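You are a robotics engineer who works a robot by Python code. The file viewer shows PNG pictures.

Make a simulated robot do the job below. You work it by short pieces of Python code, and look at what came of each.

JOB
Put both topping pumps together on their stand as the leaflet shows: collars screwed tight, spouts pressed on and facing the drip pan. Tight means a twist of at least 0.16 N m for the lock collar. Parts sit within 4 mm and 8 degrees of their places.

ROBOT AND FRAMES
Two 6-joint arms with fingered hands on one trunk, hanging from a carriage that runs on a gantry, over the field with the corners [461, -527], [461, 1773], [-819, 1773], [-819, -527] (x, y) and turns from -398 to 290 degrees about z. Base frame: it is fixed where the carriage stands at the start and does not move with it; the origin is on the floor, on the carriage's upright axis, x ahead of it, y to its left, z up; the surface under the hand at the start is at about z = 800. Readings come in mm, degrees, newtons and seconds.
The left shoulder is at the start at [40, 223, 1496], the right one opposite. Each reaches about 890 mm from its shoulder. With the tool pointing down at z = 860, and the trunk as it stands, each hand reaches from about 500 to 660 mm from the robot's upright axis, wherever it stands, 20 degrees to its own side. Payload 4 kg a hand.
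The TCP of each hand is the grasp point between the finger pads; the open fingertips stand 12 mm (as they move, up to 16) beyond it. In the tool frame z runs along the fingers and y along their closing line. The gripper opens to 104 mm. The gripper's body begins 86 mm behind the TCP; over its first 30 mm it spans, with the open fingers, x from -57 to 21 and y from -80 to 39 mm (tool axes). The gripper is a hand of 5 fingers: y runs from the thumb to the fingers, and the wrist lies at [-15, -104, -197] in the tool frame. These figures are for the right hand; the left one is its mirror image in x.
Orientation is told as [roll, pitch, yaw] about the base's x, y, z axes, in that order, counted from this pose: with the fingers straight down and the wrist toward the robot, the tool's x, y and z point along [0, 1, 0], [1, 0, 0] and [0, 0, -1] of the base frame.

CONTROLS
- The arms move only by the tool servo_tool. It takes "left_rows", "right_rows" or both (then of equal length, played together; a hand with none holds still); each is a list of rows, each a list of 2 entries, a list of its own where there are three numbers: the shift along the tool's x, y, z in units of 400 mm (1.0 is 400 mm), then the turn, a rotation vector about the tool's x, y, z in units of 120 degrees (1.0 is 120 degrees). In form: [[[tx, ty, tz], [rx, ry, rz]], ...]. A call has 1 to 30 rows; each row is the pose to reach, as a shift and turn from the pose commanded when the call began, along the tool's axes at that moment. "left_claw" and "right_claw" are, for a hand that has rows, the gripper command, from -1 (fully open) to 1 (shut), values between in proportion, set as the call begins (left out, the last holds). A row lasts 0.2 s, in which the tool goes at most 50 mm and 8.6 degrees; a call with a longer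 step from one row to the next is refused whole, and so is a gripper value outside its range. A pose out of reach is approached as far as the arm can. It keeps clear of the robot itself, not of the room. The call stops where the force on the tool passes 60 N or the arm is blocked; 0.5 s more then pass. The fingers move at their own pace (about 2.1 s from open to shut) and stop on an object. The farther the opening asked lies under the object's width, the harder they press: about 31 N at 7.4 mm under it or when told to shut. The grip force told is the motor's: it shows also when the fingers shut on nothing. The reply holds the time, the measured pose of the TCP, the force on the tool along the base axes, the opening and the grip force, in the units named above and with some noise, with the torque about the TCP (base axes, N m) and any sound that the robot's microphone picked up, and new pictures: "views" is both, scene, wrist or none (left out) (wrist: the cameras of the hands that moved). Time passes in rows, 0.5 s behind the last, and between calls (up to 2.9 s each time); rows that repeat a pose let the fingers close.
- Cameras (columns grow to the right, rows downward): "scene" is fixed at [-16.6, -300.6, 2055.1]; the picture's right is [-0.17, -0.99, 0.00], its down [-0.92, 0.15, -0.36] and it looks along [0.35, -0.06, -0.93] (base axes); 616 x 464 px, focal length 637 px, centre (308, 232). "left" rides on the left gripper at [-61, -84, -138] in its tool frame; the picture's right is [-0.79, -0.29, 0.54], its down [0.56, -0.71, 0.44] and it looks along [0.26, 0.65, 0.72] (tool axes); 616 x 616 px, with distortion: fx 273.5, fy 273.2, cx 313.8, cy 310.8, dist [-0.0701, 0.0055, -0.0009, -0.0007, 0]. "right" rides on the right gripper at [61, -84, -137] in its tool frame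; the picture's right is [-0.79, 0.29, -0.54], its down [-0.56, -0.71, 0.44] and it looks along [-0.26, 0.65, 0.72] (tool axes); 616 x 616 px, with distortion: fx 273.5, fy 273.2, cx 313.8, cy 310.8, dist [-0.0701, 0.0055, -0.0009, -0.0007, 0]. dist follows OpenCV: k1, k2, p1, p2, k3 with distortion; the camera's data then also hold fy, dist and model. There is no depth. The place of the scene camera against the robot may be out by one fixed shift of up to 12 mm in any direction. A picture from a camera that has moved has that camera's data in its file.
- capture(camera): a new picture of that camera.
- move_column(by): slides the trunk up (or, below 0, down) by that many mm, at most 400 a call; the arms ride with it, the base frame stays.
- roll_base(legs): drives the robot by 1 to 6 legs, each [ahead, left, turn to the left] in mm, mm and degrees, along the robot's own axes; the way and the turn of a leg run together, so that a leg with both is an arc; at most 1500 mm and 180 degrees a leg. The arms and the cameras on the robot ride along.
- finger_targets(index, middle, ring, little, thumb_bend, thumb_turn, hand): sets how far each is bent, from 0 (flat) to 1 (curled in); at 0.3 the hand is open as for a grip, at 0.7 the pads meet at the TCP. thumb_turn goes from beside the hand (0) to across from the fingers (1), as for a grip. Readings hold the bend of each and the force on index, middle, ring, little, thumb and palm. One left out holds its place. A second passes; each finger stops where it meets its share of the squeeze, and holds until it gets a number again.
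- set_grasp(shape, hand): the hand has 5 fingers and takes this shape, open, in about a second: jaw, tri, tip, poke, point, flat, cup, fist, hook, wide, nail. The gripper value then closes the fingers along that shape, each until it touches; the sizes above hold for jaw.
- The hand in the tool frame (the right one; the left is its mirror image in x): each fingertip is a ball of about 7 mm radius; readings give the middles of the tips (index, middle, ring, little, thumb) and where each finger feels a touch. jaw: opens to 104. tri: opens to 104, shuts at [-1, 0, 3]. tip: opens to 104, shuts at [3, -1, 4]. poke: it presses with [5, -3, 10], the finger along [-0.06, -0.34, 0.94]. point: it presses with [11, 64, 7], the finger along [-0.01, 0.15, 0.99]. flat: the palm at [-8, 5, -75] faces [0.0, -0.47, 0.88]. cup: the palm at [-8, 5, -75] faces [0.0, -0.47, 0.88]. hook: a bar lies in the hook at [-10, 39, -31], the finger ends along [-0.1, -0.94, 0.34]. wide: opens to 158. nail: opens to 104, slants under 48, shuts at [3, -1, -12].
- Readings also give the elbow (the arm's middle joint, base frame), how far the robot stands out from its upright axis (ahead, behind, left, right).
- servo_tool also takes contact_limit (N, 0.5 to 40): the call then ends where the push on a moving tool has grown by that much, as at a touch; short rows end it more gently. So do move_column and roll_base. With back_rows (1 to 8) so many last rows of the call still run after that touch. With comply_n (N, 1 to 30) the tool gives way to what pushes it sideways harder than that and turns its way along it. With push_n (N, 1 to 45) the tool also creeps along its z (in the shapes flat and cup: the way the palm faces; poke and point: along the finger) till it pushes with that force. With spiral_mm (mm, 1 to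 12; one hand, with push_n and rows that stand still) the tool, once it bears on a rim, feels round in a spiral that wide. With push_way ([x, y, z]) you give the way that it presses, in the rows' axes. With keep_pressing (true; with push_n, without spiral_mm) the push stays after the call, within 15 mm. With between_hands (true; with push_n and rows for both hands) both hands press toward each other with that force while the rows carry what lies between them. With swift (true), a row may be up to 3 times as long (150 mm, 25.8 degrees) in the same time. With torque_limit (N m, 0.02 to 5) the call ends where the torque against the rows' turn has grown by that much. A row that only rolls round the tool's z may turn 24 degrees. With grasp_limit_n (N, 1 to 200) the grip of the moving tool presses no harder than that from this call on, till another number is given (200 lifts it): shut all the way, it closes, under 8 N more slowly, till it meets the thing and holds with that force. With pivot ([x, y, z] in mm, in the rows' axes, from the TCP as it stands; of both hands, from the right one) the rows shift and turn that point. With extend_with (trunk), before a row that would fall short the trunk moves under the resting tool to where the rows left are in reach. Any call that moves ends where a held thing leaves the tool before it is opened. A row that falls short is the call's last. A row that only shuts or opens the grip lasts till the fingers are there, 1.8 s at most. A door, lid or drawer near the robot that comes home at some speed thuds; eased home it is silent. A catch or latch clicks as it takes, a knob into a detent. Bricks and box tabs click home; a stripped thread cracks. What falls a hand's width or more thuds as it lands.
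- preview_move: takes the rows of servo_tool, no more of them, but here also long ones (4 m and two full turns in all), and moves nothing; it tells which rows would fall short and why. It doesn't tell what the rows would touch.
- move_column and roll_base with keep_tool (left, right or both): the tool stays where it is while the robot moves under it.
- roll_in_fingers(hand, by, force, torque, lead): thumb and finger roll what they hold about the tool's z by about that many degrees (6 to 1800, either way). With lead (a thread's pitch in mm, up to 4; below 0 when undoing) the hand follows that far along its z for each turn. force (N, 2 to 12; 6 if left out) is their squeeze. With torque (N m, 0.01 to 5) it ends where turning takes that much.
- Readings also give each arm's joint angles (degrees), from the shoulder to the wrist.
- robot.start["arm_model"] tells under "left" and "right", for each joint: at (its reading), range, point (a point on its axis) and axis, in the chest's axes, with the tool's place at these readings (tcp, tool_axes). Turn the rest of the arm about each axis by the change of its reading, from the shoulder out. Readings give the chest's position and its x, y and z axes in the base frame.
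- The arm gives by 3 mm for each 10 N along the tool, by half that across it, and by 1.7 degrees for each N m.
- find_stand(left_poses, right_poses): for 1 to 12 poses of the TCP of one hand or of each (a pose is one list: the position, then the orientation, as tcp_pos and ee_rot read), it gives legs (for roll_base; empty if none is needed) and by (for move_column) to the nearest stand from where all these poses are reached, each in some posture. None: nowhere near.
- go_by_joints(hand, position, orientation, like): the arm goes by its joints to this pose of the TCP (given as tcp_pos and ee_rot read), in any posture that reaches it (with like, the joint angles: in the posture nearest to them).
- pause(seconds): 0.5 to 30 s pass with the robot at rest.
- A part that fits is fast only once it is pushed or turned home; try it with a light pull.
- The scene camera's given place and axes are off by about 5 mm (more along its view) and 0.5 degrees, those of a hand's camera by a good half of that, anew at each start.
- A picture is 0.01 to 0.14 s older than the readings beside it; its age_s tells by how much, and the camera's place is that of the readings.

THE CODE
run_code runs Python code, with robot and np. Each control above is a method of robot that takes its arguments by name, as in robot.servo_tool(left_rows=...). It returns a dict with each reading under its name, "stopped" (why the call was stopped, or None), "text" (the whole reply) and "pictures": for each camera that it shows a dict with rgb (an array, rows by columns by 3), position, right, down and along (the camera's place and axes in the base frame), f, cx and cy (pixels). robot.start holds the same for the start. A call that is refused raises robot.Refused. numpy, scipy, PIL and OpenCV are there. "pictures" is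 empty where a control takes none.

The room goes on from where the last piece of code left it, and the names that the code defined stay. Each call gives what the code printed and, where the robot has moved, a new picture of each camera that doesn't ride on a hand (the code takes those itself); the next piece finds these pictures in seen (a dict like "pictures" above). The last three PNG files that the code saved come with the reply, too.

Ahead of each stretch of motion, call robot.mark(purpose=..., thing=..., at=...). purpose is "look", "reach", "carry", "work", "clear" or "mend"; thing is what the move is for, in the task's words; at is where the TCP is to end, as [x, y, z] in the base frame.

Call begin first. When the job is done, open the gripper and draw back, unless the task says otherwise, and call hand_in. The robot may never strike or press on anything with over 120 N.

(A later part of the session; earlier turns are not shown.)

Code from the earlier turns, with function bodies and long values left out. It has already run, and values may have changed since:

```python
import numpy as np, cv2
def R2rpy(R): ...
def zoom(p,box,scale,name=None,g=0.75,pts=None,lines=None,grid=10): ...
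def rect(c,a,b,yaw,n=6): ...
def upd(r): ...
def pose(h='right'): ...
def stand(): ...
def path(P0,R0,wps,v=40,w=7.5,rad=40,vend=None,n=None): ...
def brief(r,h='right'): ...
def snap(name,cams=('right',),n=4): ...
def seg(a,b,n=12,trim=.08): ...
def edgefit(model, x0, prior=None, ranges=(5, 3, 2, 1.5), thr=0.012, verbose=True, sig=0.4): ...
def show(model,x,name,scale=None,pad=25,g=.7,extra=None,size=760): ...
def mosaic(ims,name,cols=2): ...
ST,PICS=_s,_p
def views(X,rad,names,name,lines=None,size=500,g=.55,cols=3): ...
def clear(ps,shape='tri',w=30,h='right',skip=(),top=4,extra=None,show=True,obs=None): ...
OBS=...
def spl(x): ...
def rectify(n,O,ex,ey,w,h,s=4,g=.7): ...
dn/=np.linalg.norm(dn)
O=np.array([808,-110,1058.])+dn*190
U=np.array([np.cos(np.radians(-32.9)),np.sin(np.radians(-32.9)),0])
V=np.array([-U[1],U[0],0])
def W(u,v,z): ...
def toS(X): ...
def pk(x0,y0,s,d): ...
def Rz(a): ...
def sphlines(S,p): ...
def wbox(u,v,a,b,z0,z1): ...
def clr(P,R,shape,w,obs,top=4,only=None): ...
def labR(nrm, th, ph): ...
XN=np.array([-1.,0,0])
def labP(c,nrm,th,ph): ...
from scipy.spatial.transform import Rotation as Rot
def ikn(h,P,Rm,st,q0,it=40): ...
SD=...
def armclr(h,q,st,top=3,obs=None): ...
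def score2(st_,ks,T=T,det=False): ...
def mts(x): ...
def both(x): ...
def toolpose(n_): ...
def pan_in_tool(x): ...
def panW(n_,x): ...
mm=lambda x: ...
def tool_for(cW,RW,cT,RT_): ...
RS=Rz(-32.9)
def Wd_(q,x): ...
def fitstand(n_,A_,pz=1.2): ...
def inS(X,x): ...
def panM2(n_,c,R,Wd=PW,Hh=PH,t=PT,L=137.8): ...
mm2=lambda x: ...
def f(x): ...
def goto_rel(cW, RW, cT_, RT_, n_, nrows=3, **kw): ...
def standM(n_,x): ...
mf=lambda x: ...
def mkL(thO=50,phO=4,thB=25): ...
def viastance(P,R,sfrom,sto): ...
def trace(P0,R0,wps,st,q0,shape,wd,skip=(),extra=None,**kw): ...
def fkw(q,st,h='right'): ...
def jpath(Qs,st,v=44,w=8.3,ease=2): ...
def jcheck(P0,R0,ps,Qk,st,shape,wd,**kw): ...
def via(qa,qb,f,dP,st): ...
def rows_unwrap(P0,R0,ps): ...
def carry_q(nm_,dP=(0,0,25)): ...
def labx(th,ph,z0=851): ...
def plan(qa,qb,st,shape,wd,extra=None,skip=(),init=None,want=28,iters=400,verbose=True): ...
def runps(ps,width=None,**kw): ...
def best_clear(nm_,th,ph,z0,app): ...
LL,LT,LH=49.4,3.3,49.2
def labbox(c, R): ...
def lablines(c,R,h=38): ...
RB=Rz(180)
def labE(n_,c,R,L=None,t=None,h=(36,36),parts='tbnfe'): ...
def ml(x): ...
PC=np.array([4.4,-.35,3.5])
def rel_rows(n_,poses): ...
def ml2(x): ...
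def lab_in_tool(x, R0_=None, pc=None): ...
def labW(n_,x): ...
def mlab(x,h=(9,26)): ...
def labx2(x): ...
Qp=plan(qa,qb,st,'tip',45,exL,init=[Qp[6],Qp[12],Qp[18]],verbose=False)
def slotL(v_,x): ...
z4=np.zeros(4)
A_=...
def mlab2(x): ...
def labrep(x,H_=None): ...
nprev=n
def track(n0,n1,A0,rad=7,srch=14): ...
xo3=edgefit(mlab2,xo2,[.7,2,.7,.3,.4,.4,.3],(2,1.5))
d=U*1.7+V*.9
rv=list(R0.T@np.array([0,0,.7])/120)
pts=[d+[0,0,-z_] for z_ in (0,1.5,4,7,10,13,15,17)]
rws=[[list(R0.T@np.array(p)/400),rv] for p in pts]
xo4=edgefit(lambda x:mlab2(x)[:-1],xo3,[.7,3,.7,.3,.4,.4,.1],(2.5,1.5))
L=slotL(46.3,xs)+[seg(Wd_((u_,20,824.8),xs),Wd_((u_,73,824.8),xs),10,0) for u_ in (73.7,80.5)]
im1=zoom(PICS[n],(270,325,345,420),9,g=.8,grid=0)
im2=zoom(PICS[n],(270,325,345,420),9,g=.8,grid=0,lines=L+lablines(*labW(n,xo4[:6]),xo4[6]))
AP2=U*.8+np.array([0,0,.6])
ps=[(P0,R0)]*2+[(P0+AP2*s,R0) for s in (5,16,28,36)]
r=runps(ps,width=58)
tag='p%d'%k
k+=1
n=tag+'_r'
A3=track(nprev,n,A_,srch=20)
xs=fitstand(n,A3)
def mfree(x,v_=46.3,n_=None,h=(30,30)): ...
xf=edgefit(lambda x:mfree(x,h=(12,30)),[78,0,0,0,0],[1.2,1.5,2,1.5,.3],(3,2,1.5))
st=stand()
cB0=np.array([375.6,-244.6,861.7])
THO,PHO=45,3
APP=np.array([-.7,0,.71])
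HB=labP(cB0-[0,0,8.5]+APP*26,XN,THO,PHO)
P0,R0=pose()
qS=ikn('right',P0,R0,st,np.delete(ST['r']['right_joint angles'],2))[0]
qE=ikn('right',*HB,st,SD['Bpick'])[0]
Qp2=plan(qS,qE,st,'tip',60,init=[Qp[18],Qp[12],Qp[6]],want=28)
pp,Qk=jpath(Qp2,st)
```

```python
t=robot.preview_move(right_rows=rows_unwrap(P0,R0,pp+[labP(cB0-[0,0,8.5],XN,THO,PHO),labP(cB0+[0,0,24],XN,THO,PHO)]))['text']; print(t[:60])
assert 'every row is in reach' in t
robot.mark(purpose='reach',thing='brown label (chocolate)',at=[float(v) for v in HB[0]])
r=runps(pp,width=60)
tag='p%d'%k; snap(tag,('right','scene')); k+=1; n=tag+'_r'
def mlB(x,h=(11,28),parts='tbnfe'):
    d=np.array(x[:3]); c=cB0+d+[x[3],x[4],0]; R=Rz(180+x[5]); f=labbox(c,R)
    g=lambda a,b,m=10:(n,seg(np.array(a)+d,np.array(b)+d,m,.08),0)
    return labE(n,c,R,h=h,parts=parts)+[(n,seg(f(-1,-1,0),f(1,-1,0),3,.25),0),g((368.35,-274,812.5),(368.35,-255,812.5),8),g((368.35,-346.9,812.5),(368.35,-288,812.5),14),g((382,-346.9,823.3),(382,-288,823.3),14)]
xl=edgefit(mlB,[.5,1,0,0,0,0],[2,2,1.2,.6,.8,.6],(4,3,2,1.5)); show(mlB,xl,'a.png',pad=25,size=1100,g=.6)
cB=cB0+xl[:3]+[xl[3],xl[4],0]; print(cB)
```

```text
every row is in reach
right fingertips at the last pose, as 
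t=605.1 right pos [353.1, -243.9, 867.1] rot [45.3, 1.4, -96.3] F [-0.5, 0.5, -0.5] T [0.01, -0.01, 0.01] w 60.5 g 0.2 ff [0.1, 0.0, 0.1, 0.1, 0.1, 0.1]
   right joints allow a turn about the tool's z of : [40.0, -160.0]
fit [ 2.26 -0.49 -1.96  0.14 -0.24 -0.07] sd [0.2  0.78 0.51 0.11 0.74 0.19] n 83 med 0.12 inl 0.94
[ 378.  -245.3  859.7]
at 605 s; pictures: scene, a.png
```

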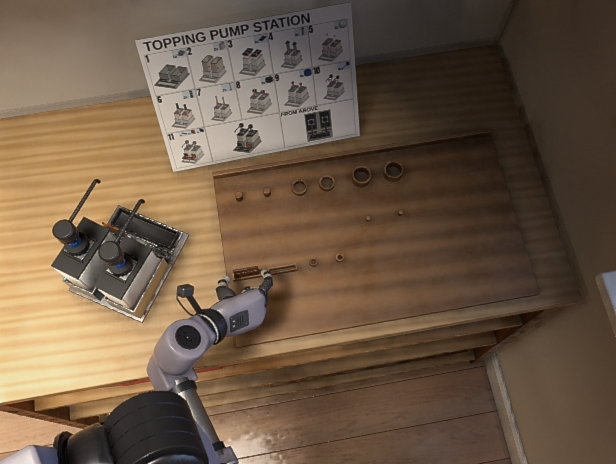

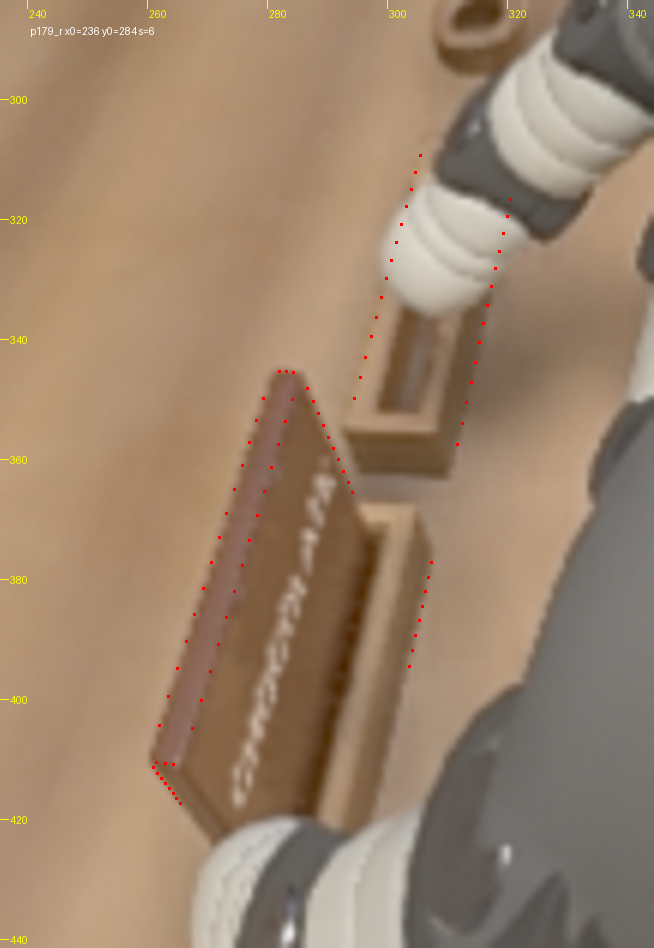

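```python
cG=cB+[0,0,-8.5]
poses=[labP(cG+APP*s,XN,THO,PHO) for s in (20,13,7,3,0)]
robot.mark(purpose='reach',thing='brown label (chocolate)',at=[float(v) for v in poses[-1][0]])
rws=rel_rows(n,poses); t=robot.preview_move(right_rows=rws)['text']; assert 'every row is in reach' in t
r=upd(robot.servo_tool(right_rows=rws,contact_limit=2)); brief(r)
tag='p%d'%k; snap(tag,('right',)); k+=1; n=tag+'_r'
def mlB2(x):
    d=np.array(x[:3]); c=cB0+d+[x[3],x[4],0]; R=Rz(180+x[5]); f=labbox(c,R)
    return labE(n,c,R,h=(11,28),parts='tbnfe')+[(n,seg(f(-1,-1,0),f(1,-1,0),3,.25),0),(n,seg(f(1,.8,-38),f(1,.1,-38),6,.05),0)][:1]
xl2=edgefit(mlB2,xl,[1.5,1.5,1.,.1,.1,.4],(3,2,1.5))
cB=cB0+xl2[:3]+[xl2[3],xl2[4],0]; Pn,Rn=toolpose(n)
ft=np.array(r['right_fingertips']); print('tips rel. label top centre',Pn+Rn@ft[0]-cB,Pn+Rn@ft[4]-cB)
S=[(Pn+Rn@ft[0],7.3,''),(Pn+Rn@ft[4],7.3,'')]; f_=labbox(cB,RB)
L=sphlines(S,PICS[n])+[seg(f_(0,-1.6,-8),f_(0,1.6,-8),20,0)]+lablines(cB,RB)
zoom(PICS[n],(250,300,350,470),7,name='a.png',g=.7,grid=10,lines=L)
```

```text
t=606.6 right pos [370.1, -246.7, 853.6] rot [45.2, 1.6, -95.9] F [-0.3, 0.2, -0.7] T [-0.01, -0.02, -0.01] w 60.5 g 0.0 ff [0.0, 0.2, 0.0, 0.1, 0.0, 0.1]
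   right joints allow a turn about the tool's z of : [40.0, -190.0]
fit [ 1.66 -0.09 -1.95  0.13 -0.24  0.18] sd [0.22 0.29 0.49 0.1  0.1  0.17] n 49 med 0.16 inl 0.96
tips rel. label top centre [ -1.6 -37.3  -4.7] [-0.3 36.5 -8.4]
at 607 s; pictures: scene, a.png
```

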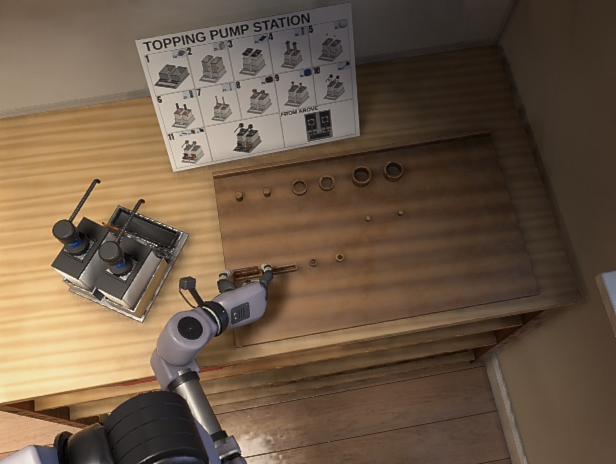

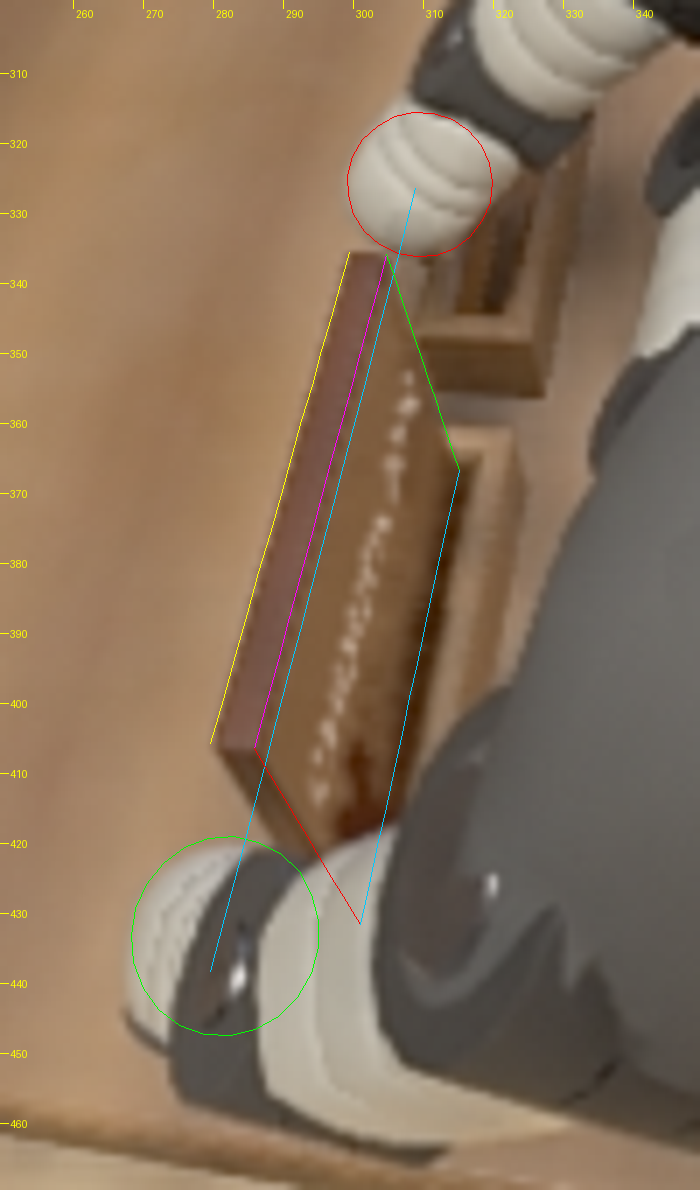

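```python
P0,R0=pose(); t_=list(R0.T@np.array([1.6,.3,-1.4])/400)
r=upd(robot.servo_tool(right_rows=[[t_,[0,0,0]]]*4,right_claw=1.0,grasp_limit_n=14)); brief(r)
tag='p%d'%k; snap(tag,('right',)); k+=1; n=tag+'_r'
ft=np.array(r['right_fingertips']); print(ft[[0,4]])
R_lab0=labR(XN,THO,PHO).T@RB
xo=edgefit(mlab,[0,0,0,0,0.5,7.8],[2,4,1.5,.8,1,.8],(3,2,1.5)); show(mlab,xo,'a.png',pad=40,size=1000,g=.6)
```

```text
t=607.9 right pos [370.7, -246.6, 852.8] rot [45.2, 1.6, -95.9] F [-0.4, 0.0, 0.7] T [0.01, 0.01, -0.02] w 44.1 g 14.5 ff [10.2, 0.0, 0.0, 0.1, 10.1, 0.0]
   left_mean force : [0.12, -0.14, -0.03]
   right_mean force : [0.05, -0.17, 0.4]
   right_touch : [[6.7, 22.3, 3.8], None, None, None, [0.1, -26.6, 2.4]]
   right joints allow a turn about the tool's z of : [40.0, -190.0]
[[  7.8  26.8   3.8]
 [  0.1 -31.6   3.5]]
fit [ 1.01 -0.75 -0.03 -0.49  1.27  7.03] sd [0.65 0.68 0.29 0.29 0.39 0.63] n 49 med 0.14 inl 0.94
at 608 s; pictures: scene, a.png
```

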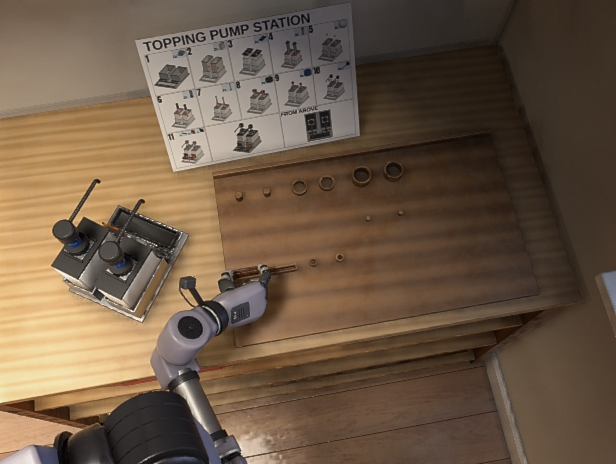

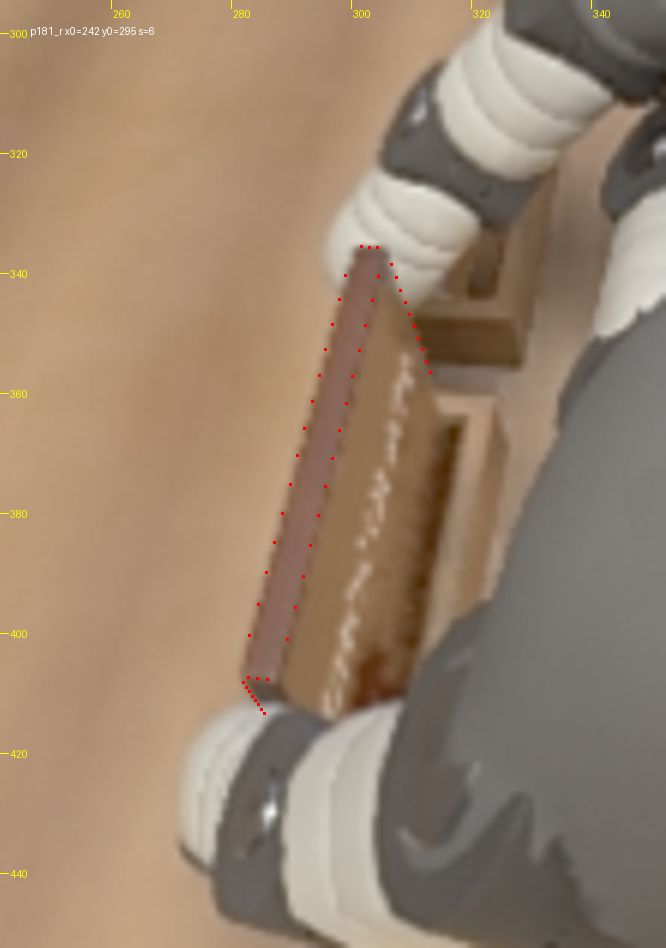

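```python
exL=labx2(xo); cT,RlT=lab_in_tool(xo); st=stand()
P0,R0=pose(); qS=ikn('right',P0,R0,st,np.delete(ST['r']['right_joint angles'],2))[0]
OBS.pop('labB',None)
Ph,Rh=tool_for(W(77.3,-46.3,832+LH+.4),RS,cT,RlT); print(Ph,R2rpy(Rh))
qa=ikn('right',P0+[0,0,32],R0,st,qS)[0]; qh=ikn('right',Ph,Rh,st,[17,29,77,82,-87,-21])[0]; qb=ikn('right',Ph+U*14+[0,0,10],Rh,st,qh)[0]; print(qa,qb,qh)
Qp3=plan(qa,qb,st,'tip',45,exL,init=[Qp2[19],Qp2[14],Qp2[9]])
pc,Qc=jpath(Qp3,st,v=42)
pc=[(P0+[0,0,6],R0),(P0+[0,0,19],R0),(P0+[0,0,32],R0)]+pc+[(Ph+U*5+[0,0,4],Rh),(Ph,Rh)]
jcheck(*pc[1],pc[2:],Qc,st,'tip',45,extra=exL,top=8)
for P,R in pc[2:-4:2]+pc[-4:]: print('  ',P.round(),np.round(R2rpy(R)),toS(P+R@(cT+RlT@[0,0,-LH])).round())
print(len(pc),robot.preview_move(right_rows=rows_unwrap(P0,R0,pc+[(Ph-[0,0,21],Rh)]))['text'][:100])
```

```text
[462.4 -72.  873.8] [45.8  2.6 51.1]
[-25.6   4.5 117.2 -48.9 -76.6 138.7] [ 19.1  31.4  78.4  83.6 -90.2 -17. ] [ 16.7  30.6  80.5  83.1 -88.9 -16.7]
cost 37.1 ends [28. 23.] viol 0.1
[[-26.   4. 117. -49. -77. 139.]
 [-19.  18. 122. -14. -72.  99.]
 [ -7.  29. 116.  24. -69.  61.]
 [  8.  34. 100.  61. -77.  21.]
 [ 19.  31.  78.  84. -90. -17.]]
rows 23 arm (69, 'headR', 'wristbody')
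clear [(7.6, 'slotN', 'label', 68), (10.7, 'holdB', 'label', 0), (11.1, 'pan', 'label', 65), (12.5, 'wellN', 'thumbtip', 68), (13.7, 'jarR', 'indextip', 68), (17.4, 'rimB', 'label', 68), (17.5, 'rimN', 'label', 68), (20.2, 'plate', 'label', 68)]
   [ 371. -247.  885.] [ 45.   2. -96.] [ 104. -239.  843.]
   [ 394. -233.  886.] [ 40.   2. -85.] [ 113. -216.  844.]
   [ 420. -210.  887.] [ 35.   4. -70.] [ 119. -185.  845.]
   [ 441. -185.  887.] [ 31.   6. -55.] [ 120. -155.  845.]
   [ 460. -161.  886.] [ 29.   8. -40.] [ 123. -128.  845.]
   [ 478. -139.  887.] [ 28.  10. -24.] [ 126. -102.  846.]
   [ 488. -116.  890.] [30. 12. -8.] [124. -78. 850.]
   [ 493. -102.  893.] [33. 14.  9.] [120. -63. 853.]
   [494. -91. 896.] [37. 13. 25.] [115. -53. 855.]
   [486. -85. 893.] [42.  8. 41.] [105. -48. 851.]
   [479. -82. 888.] [45.  5. 48.] [ 97. -47. 846.]
   [474. -80. 884.] [46.  3. 51.] [ 91. -46. 842.]
   [467. -75. 878.] [46.  3. 51.] [ 82. -46. 836.]
   [462. -72. 874.] [46.  3. 51.] [ 77. -46. 832.]
25 every row is in reach
right fingertips at the last pose, as now bent (base frame): [[473.0, -45.0, 8
at 608 s; pictures: scene
```

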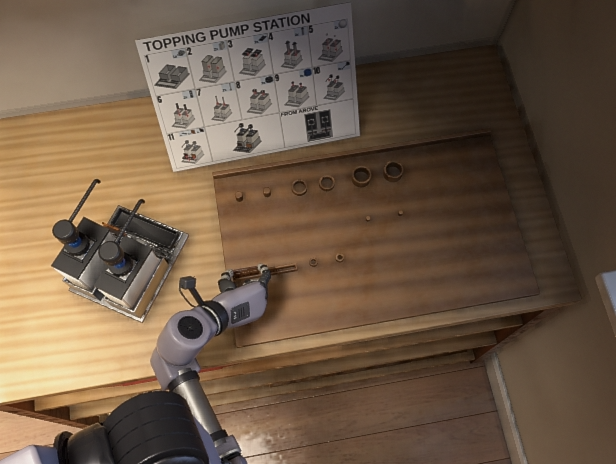

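```python
robot.mark(purpose='carry',thing='brown label (chocolate)',at=[float(v) for v in Ph])
r=runps(pc)
tag='p%d'%k; snap(tag,('right','scene')); k+=1; n=tag+'_r'
print(toS(PICS[n]['position']))
im1=zoom(PICS[n],(235,250,355,480),6,g=.9,grid=10); im2=zoom(PICS[n],(235,250,355,480),6,g=.9,grid=0,lines=lablines(*labW(n,xo),LH)+slotL(46.3,z4)+slotL(-46.3,z4)+[seg(W(59.25,a,812.1),W(59.25,a,864.2),8,0) for a in (-80.2,-12.5,12.5)]); mosaic([im1,im2],'a.png',2)
```

```text
t=613.3 right pos [462.7, -70.4, 873.0] rot [45.7, 2.5, 50.9] F [-0.1, 0.4, 0.0] T [-0.01, 0.01, -0.01] w 42.4 g 14.1 ff [13.4, 0.1, 0.0, 0.0, 13.5, 0.0]
   right_touch : [[7.3, 22.7, 4.6], None, None, None, [-0.3, -26.4, 2.9]]
   right joints allow a turn about the tool's z of : [80.0, -40.0]
[ 132.5 -123.5 1018.5]
at 613 s; pictures: scene, a.png
```

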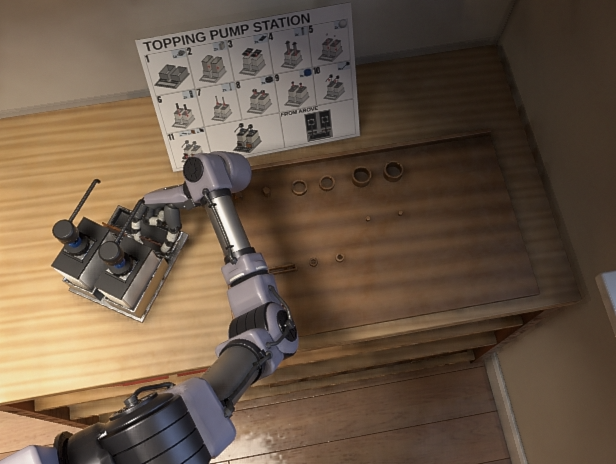

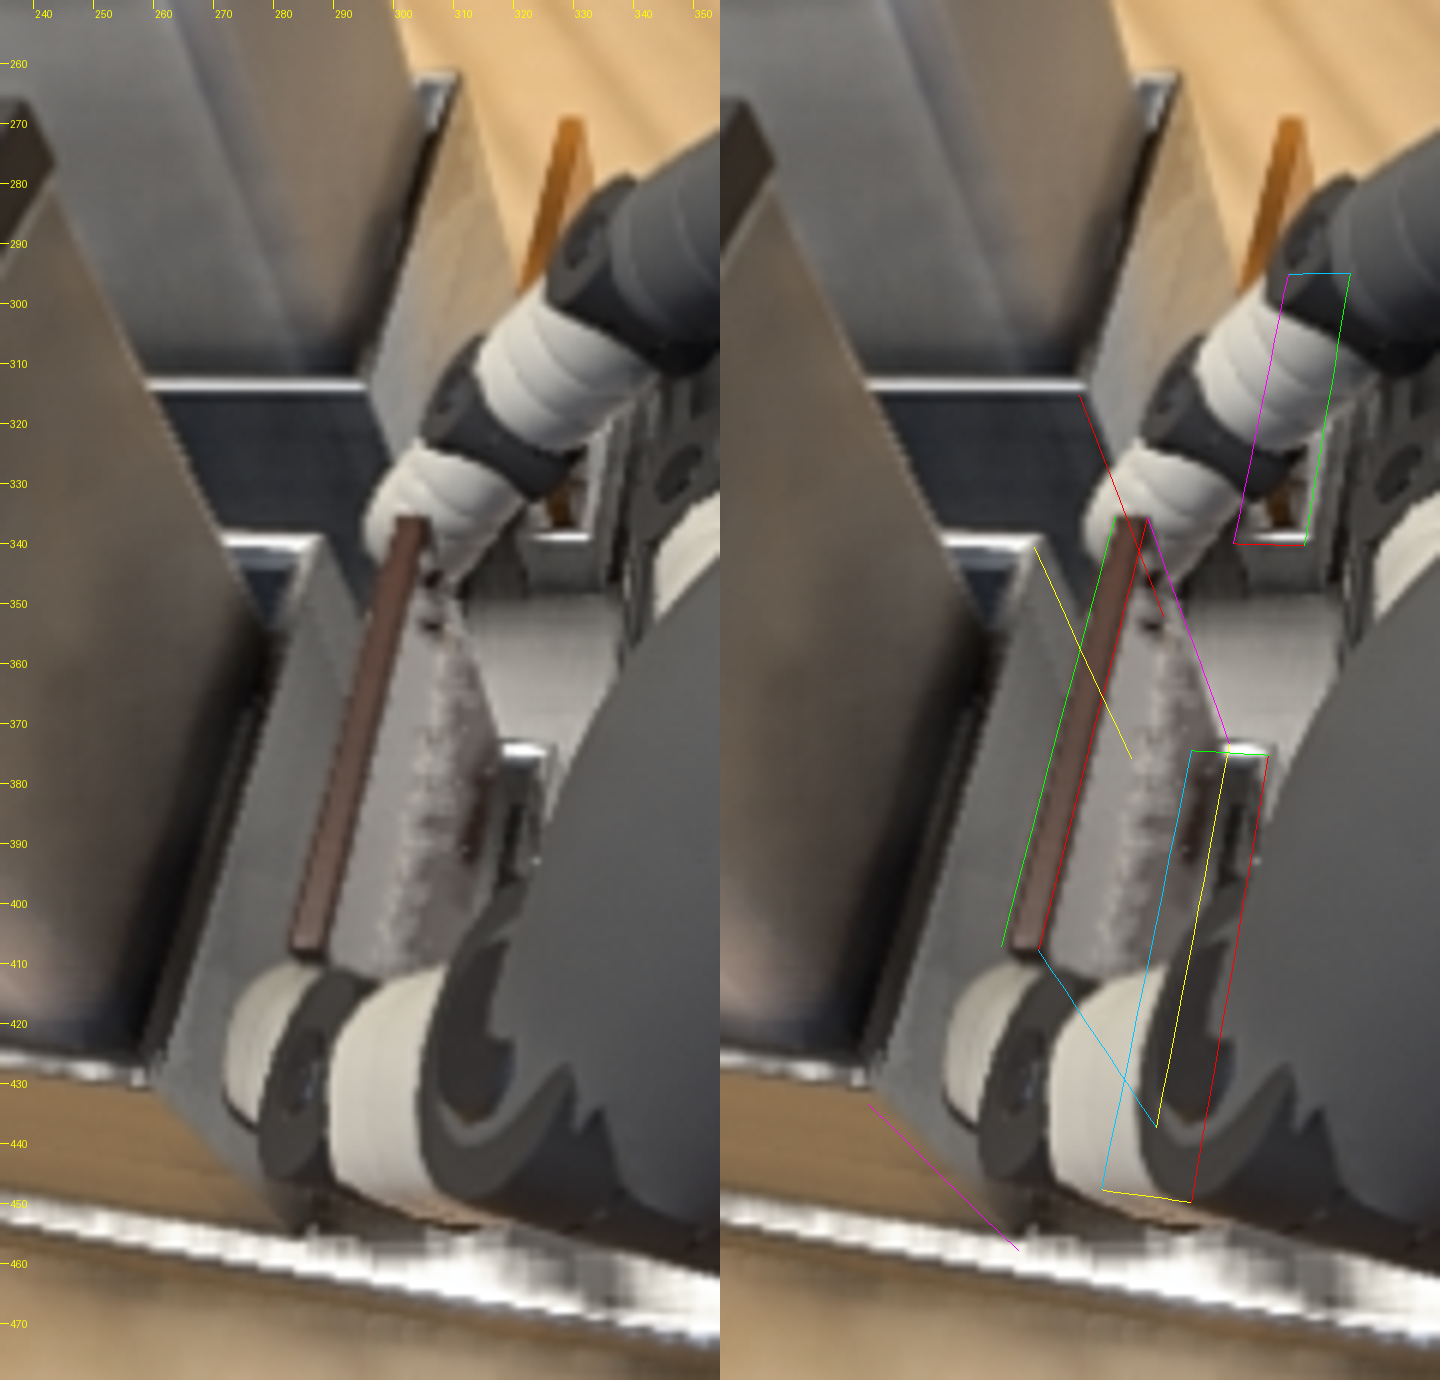

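```python
A_=pk(235,250,6,{(59.25,80.2,864.2):(462,72),(59.25,12.5,864.2):(366,391),(59.25,-12.5,864.2):(324,535),(59.25,-80.2,864.2):(151,1088),(82.8,17.5,824.8):(591,542),(72,17.5,824.8):(520,542),(82.8,17.5,812.1):(603,590),(82.8,-17.5,824.8):(556,744)})
xs=fitstand(n,A_); nprev=n
def mlab3(x):
    c,R=labW(n,x[:6]); f=labbox(c,R); H_=49.6
    return labE(n,c,R,parts='tbe')+[(n,seg(f(-1,-1,0),f(1,-1,0),3,.25),0),(n,seg(f(1,1,-24),f(1,1,-H_+2),12,.02),0)]
xo2=edgefit(mlab3,xo,[.7,4,1,.7,.7,.5],(2.5,1.5)); labrep(xo2,49.6)
L=slotL(-46.3,xs)+[seg(Wd_((u_,-73,824.8),xs),Wd_((u_,-19.5,824.8),xs),10,0) for u_ in (73.7,80.5)]
im1=zoom(PICS[n],(275,325,340,420),10,g=.8,grid=0); im2=zoom(PICS[n],(275,325,340,420),10,g=.8,grid=0,lines=L+lablines(*labW(n,xo2[:6]),49.6)); mosaic([im1,im2],'a.png',2)
```

```text
stand [ 0.5  1.2 -0.3 -0.4] {(59.25, 80.2, 864.2): [0.2, 0.1], (59.25, 12.5, 864.2): [0.2, -0.5], (59.25, -12.5, 864.2): [-0.4, 0.6], (59.25, -80.2, 864.2): [0.6, 0.3], (82.8, 17.5, 824.8): [-0.2, -0.4], (72, 17.5, 824.8): [-0.0, -0.8], (82.8, 17.5, 812.1): [-0.1, -0.3], (82.8, -17.5, 824.8): [-0.4, 0.6]}
fit [ 1.06  1.29  0.04 -0.65  1.21  7.17] sd [0.43 0.37 0.3  0.17 0.26 0.42] n 45 med 0.21 inl 0.98
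top [ 77.5 -46.1 881.2] foot near [ 75.8 -70.7 831.6] foot far [ 75.5 -21.3 831.7] rot [0.1 2.1 0.3]
at 613 s; pictures: a.png
```

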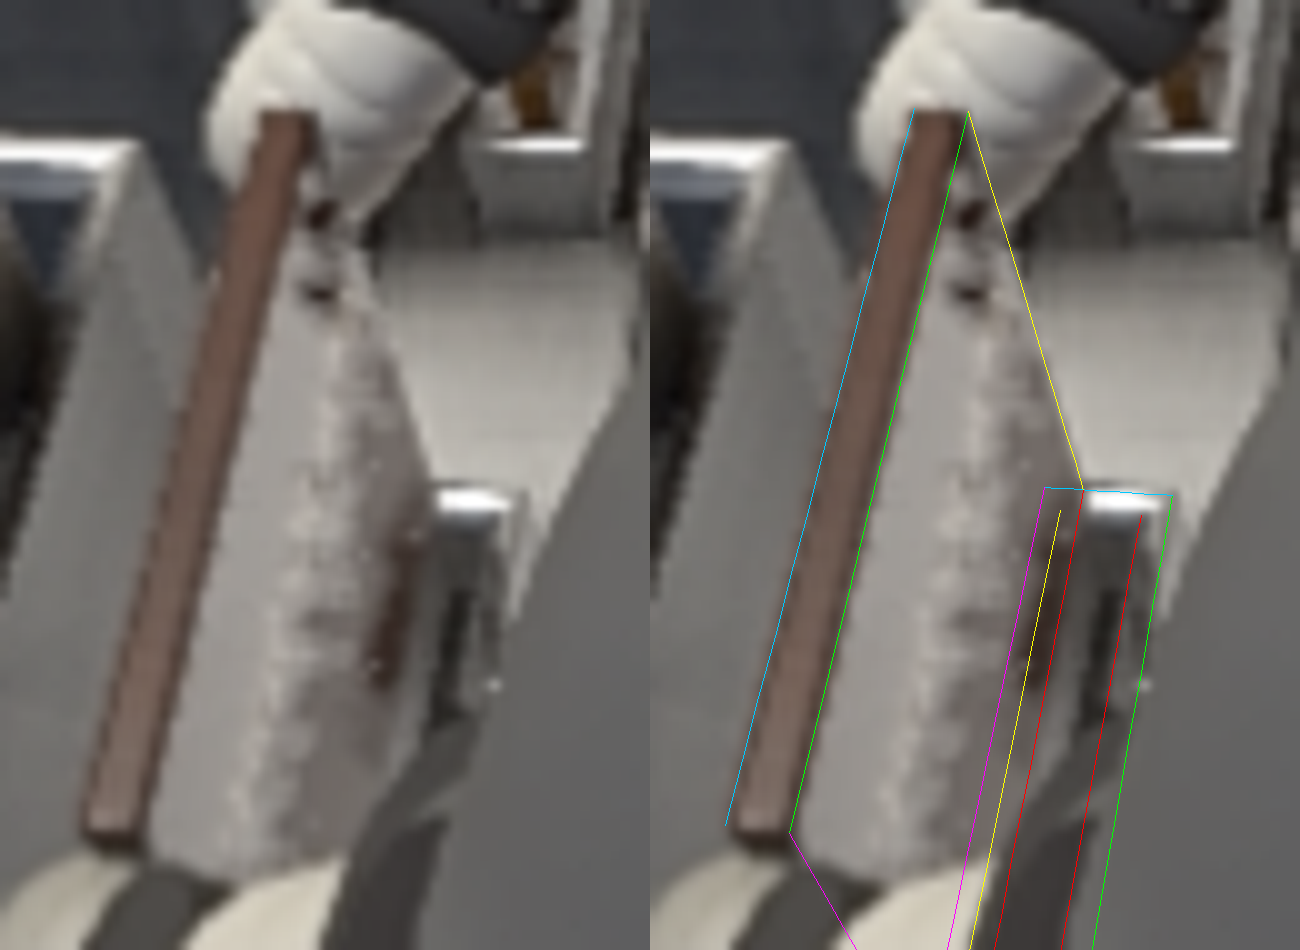

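```python
P0,R0=pose(); rv=list(R0.T@(V*-1.7)/120)
pts=[V*-.2+[0,0,-z_] for z_ in (2,4.5,7,10,13,16,18.5,21.5)]
rws=[[list(R0.T@np.array(p)/400),rv] for p in pts]
t=robot.preview_move(right_rows=rws)['text']; assert 'every row is in reach' in t
robot.mark(purpose='carry',thing='brown label (chocolate)',at=[float(v) for v in P0+[0,0,-19.5]])
r=upd(robot.servo_tool(right_rows=rws,contact_limit=2,pivot=[float(v) for v in PC])); brief(r)
tag='p%d'%k; snap(tag,('right',)); k+=1; n=tag+'_r'
A3=track(nprev,n,A_,srch=20); xs=fitstand(n,A3)
xo4=edgefit(mlab3,xo2,[.7,3,.7,.3,.4,.4],(2.5,1.5)); labrep(xo4,49.6)
L=slotL(-46.3,xs)+[seg(Wd_((u_,-73,824.8),xs),Wd_((u_,-19.5,824.8),xs),10,0) for u_ in (73.7,80.5)]
im1=zoom(PICS[n],(270,320,345,420),9,g=.8,grid=0); im2=zoom(PICS[n],(270,320,345,420),9,g=.8,grid=0,lines=L+lablines(*labW(n,xo4[:6]),49.6)); mosaic([im1,im2],'a.png',2)
```

```text
t=615.8 right pos [463.0, -71.1, 853.5] rot [44.2, 2.6, 50.8] F [0.0, 1.5, -0.1] T [0.01, -0.01, 0.0] w 42.6 g 14.1 ff [14.6, 0.1, 0.0, 0.0, 14.4, 0.0]
   STOPPED: stopped in row 8 (right hand): the force on the tool changed by as much as was asked; the commanded pose now lies on the row's line, as far along as the tool got
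   right_touch : [[7.2, 23.6, 4.2], None, None, None, [0.5, -26.7, 2.5]]
   right joints allow a turn about the tool's z of : [90.0, -40.0]
   stopped in row 8 (right hand) : the force on the tool changed by as much as was asked; the commanded pose now lies on the row's line, as far along as the tool got
stand [ 0.5  0.2 -1.1  0.1] {(59.25, 80.2, 864.2): [0.1, -0.4], (59.25, 12.5, 864.2): [0.1, -0.3], (59.25, -12.5, 864.2): [-0.2, 0.5]}
fit [ 1.54  1.59  0.27 -0.84  1.3   7.16] sd [0.41 0.37 0.26 0.12 0.2  0.31] n 44 med 0.17 inl 1.00
top [ 77.2 -46.7 861.1] foot near [ 76.5 -71.  811.3] foot far [ 76.5 -21.6 811.7] rot [0.5 0.8 0. ]
at 616 s; pictures: scene, a.png
```

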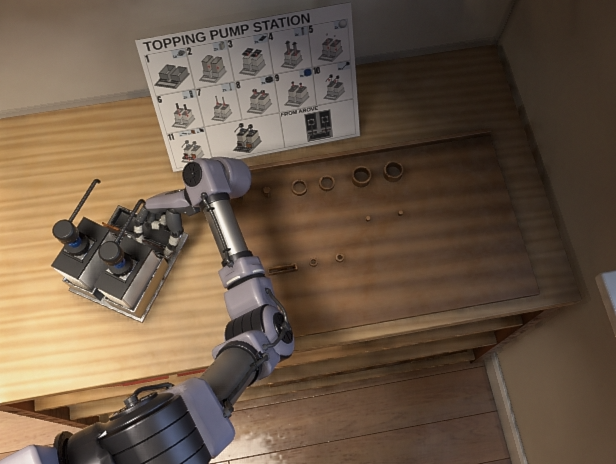

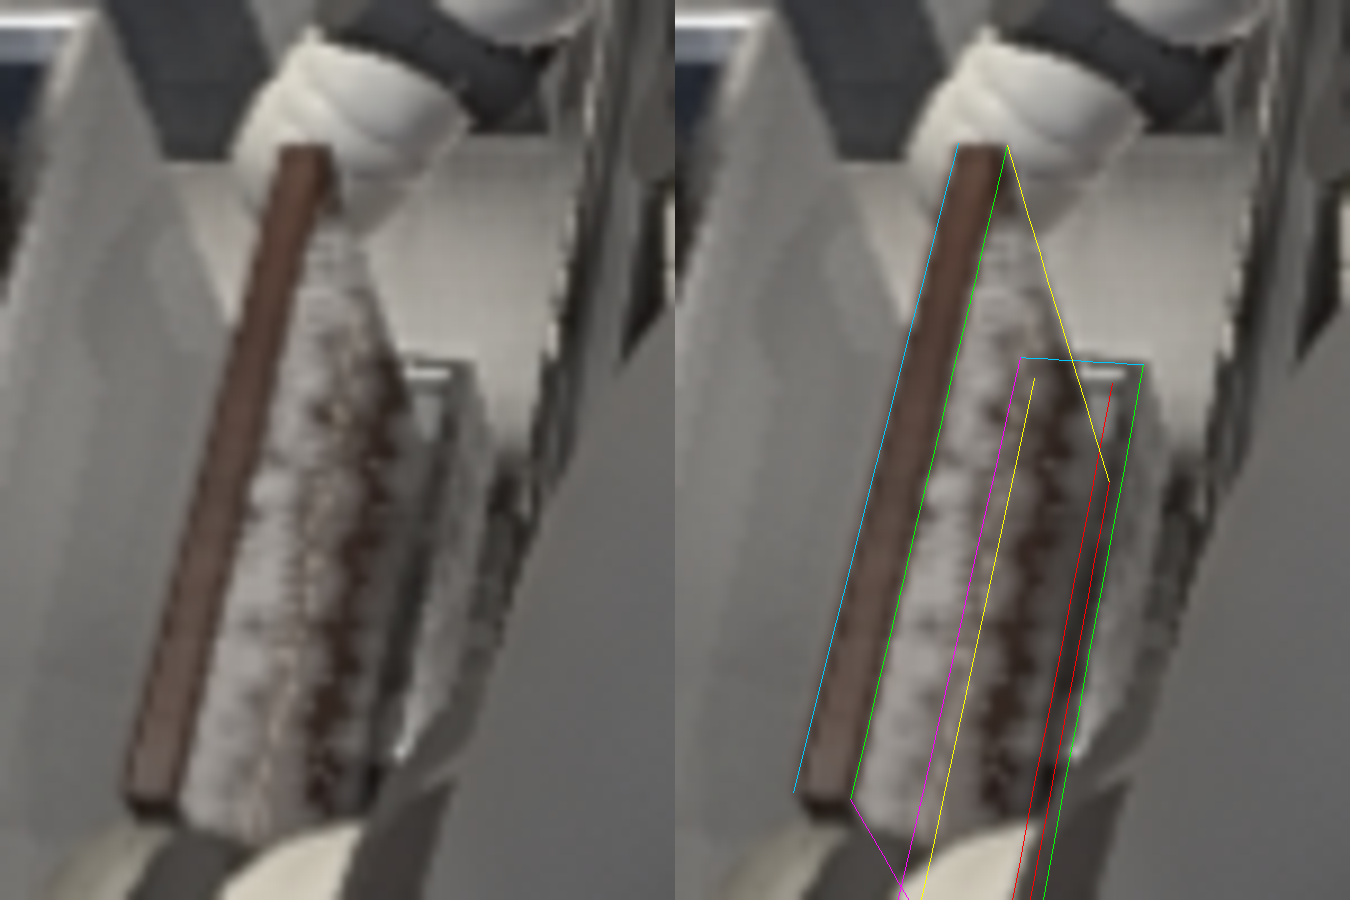

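```python
P0,R0=pose(); AP2=U*.75+np.array([0,0,.66]); st=stand()
OBS['labBset']=wbox(77,-46.5,4,50,812,862)
Pe=W(170,-150,950); Re=Rz(12)@R0
ps=[(P0,R0)]*2+[(P0+AP2*s,R0) for s in (5,16)]+path(P0+AP2*16,R0,[(P0+AP2*60,R0),(Pe,Re)],v=36)
clear(ps[2:],'tip',60,top=5)
q=np.delete(ST['r']['right_joint angles'],2); A=[]
for P,R in ps: q,e,m=ikn('right',P,R,st,q); A.append(armclr('right',q,st,1)[0])
print(q.round(),e,min(A))
robot.mark(purpose='clear',thing='brown label (chocolate)',at=[float(v) for v in Pe])
r=runps(ps,width=60)
tag='p%d'%k; snap(tag,('right','left','scene')); k+=1; n=tag+'_r'
zoom(PICS[n],(0,0,616,616),2,name='a.png',g=.7,grid=0)
views(W(30,0,900),170,[tag+'_l',tag+'_s'],'b.png',size=750)
```

```text
clear [(2.2, 'labBset', 'thumbtip', 0), (13.2, 'wellN', 'thumbtip', 0), (13.8, 'labOset', 'index', 0), (18.8, 'jarR', 'thumbtip', 0), (21.4, 'wellF', 'indextip', 0)]
[  28.   44.   66.   92. -108.  -30.] 0.0006788980031062479 (68, 'tipR', 'wristbody')
t=619.5 right pos [480.7, -208.2, 949.6] rot [44.1, 2.3, 62.9] F [-0.8, -0.3, 0.3] T [-0.02, 0.0, -0.01] w 61.7 g 0.0 ff [0.2, 0.1, 0.1, 0.1, 0.0, 0.1]
   right joints allow a turn about the tool's z of : [70.0, -10.0]
at 620 s; pictures: scene, a.png, b.png
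```

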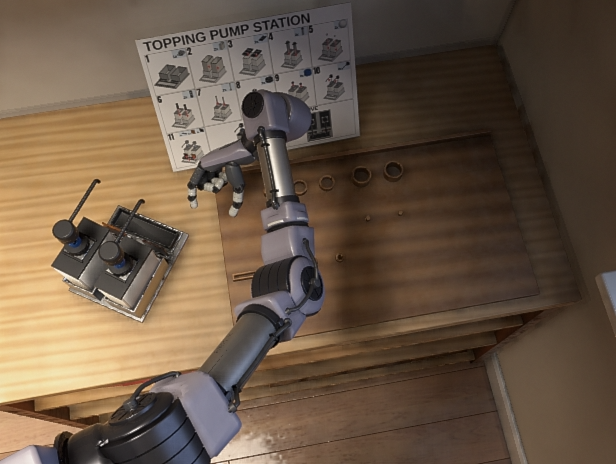

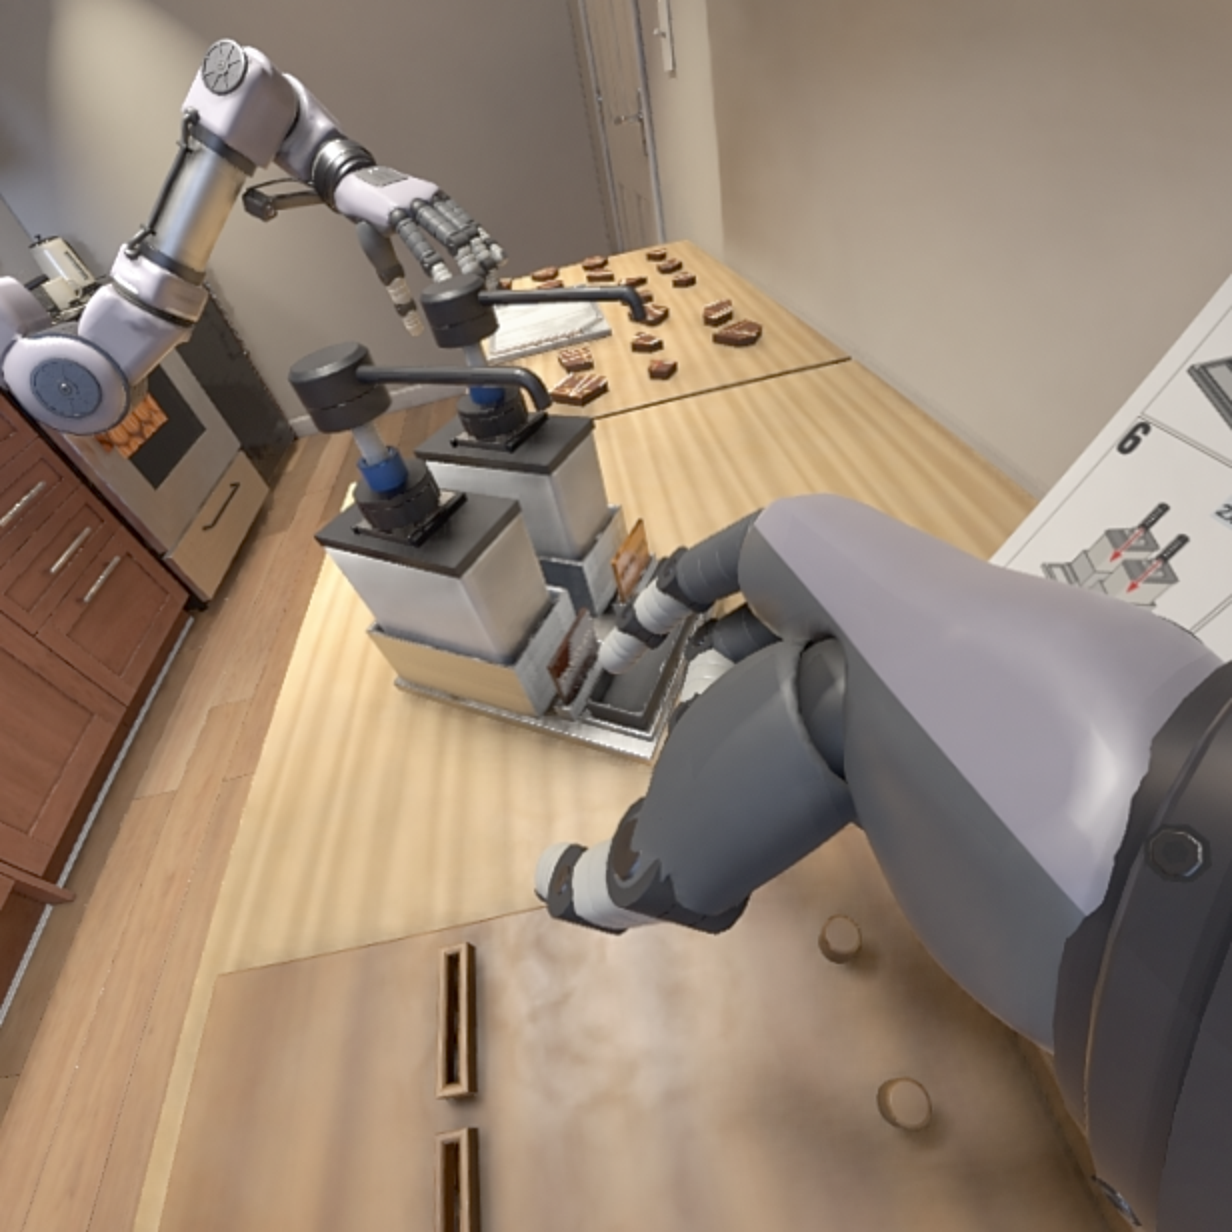

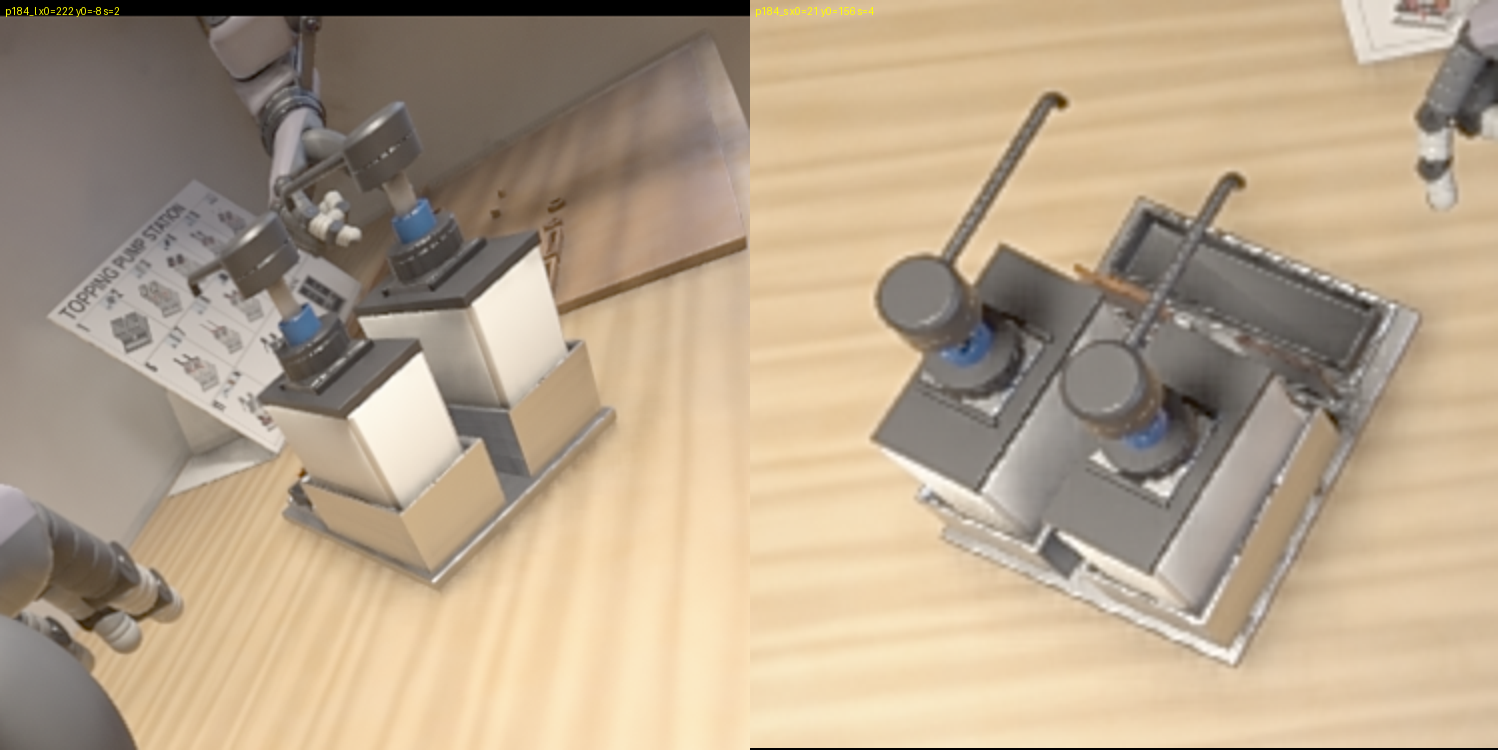

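```python
ns=tag+'_s'; nl=tag+'_l'
xs2=edgefit(mts,[0,0,-32.5,0,0,-32.5],[3,3,4,1,1,4],(3,2,1.5)); print('tubes',xs2[[2,5]])
L=[]
for v_ in (46.35,-46.35):
    L+=spl([*W(0,v_,1004),-32.9])
    L+=lablines(W(77.4,v_,861.7),RS,37)[:4]
L+=[rect(W(111.3,0,827.8),38,138,-32.9,10)]
ims=[]
for n_,box,s in ((n,(135,125,365,390),4),(nl,(280,30,550,300),4)):
    ims.append(zoom(PICS[n_],box,s,g=.7,grid=0,lines=L))
mosaic(ims,'a.png',2)
im1=zoom(PICS[n],(255,245,365,385),8,g=.7,grid=0); im2=rectify('p66_r',O+np.array([0,-130,0]),[0,-1,0],dn,100,110,s=9); mosaic([im1,im2],'b.png',2)
print(r['right_contact_force'],r['left_contact_force'],r['right_gripper_width'],r['left_gripper_width'])
```

```text
fit [ -0.53   1.74 -32.19   0.91  -0.17 -33.68] sd [0.25 0.24 0.21 0.29 0.36 0.28] n 83 med 0.12 inl 0.77
tubes [-32.2 -33.7]
[-0.8, -0.3, 0.3] [-0.7, 0.3, 0.6] 61.7 103.6
at 620 s; pictures: a.png, b.png
```

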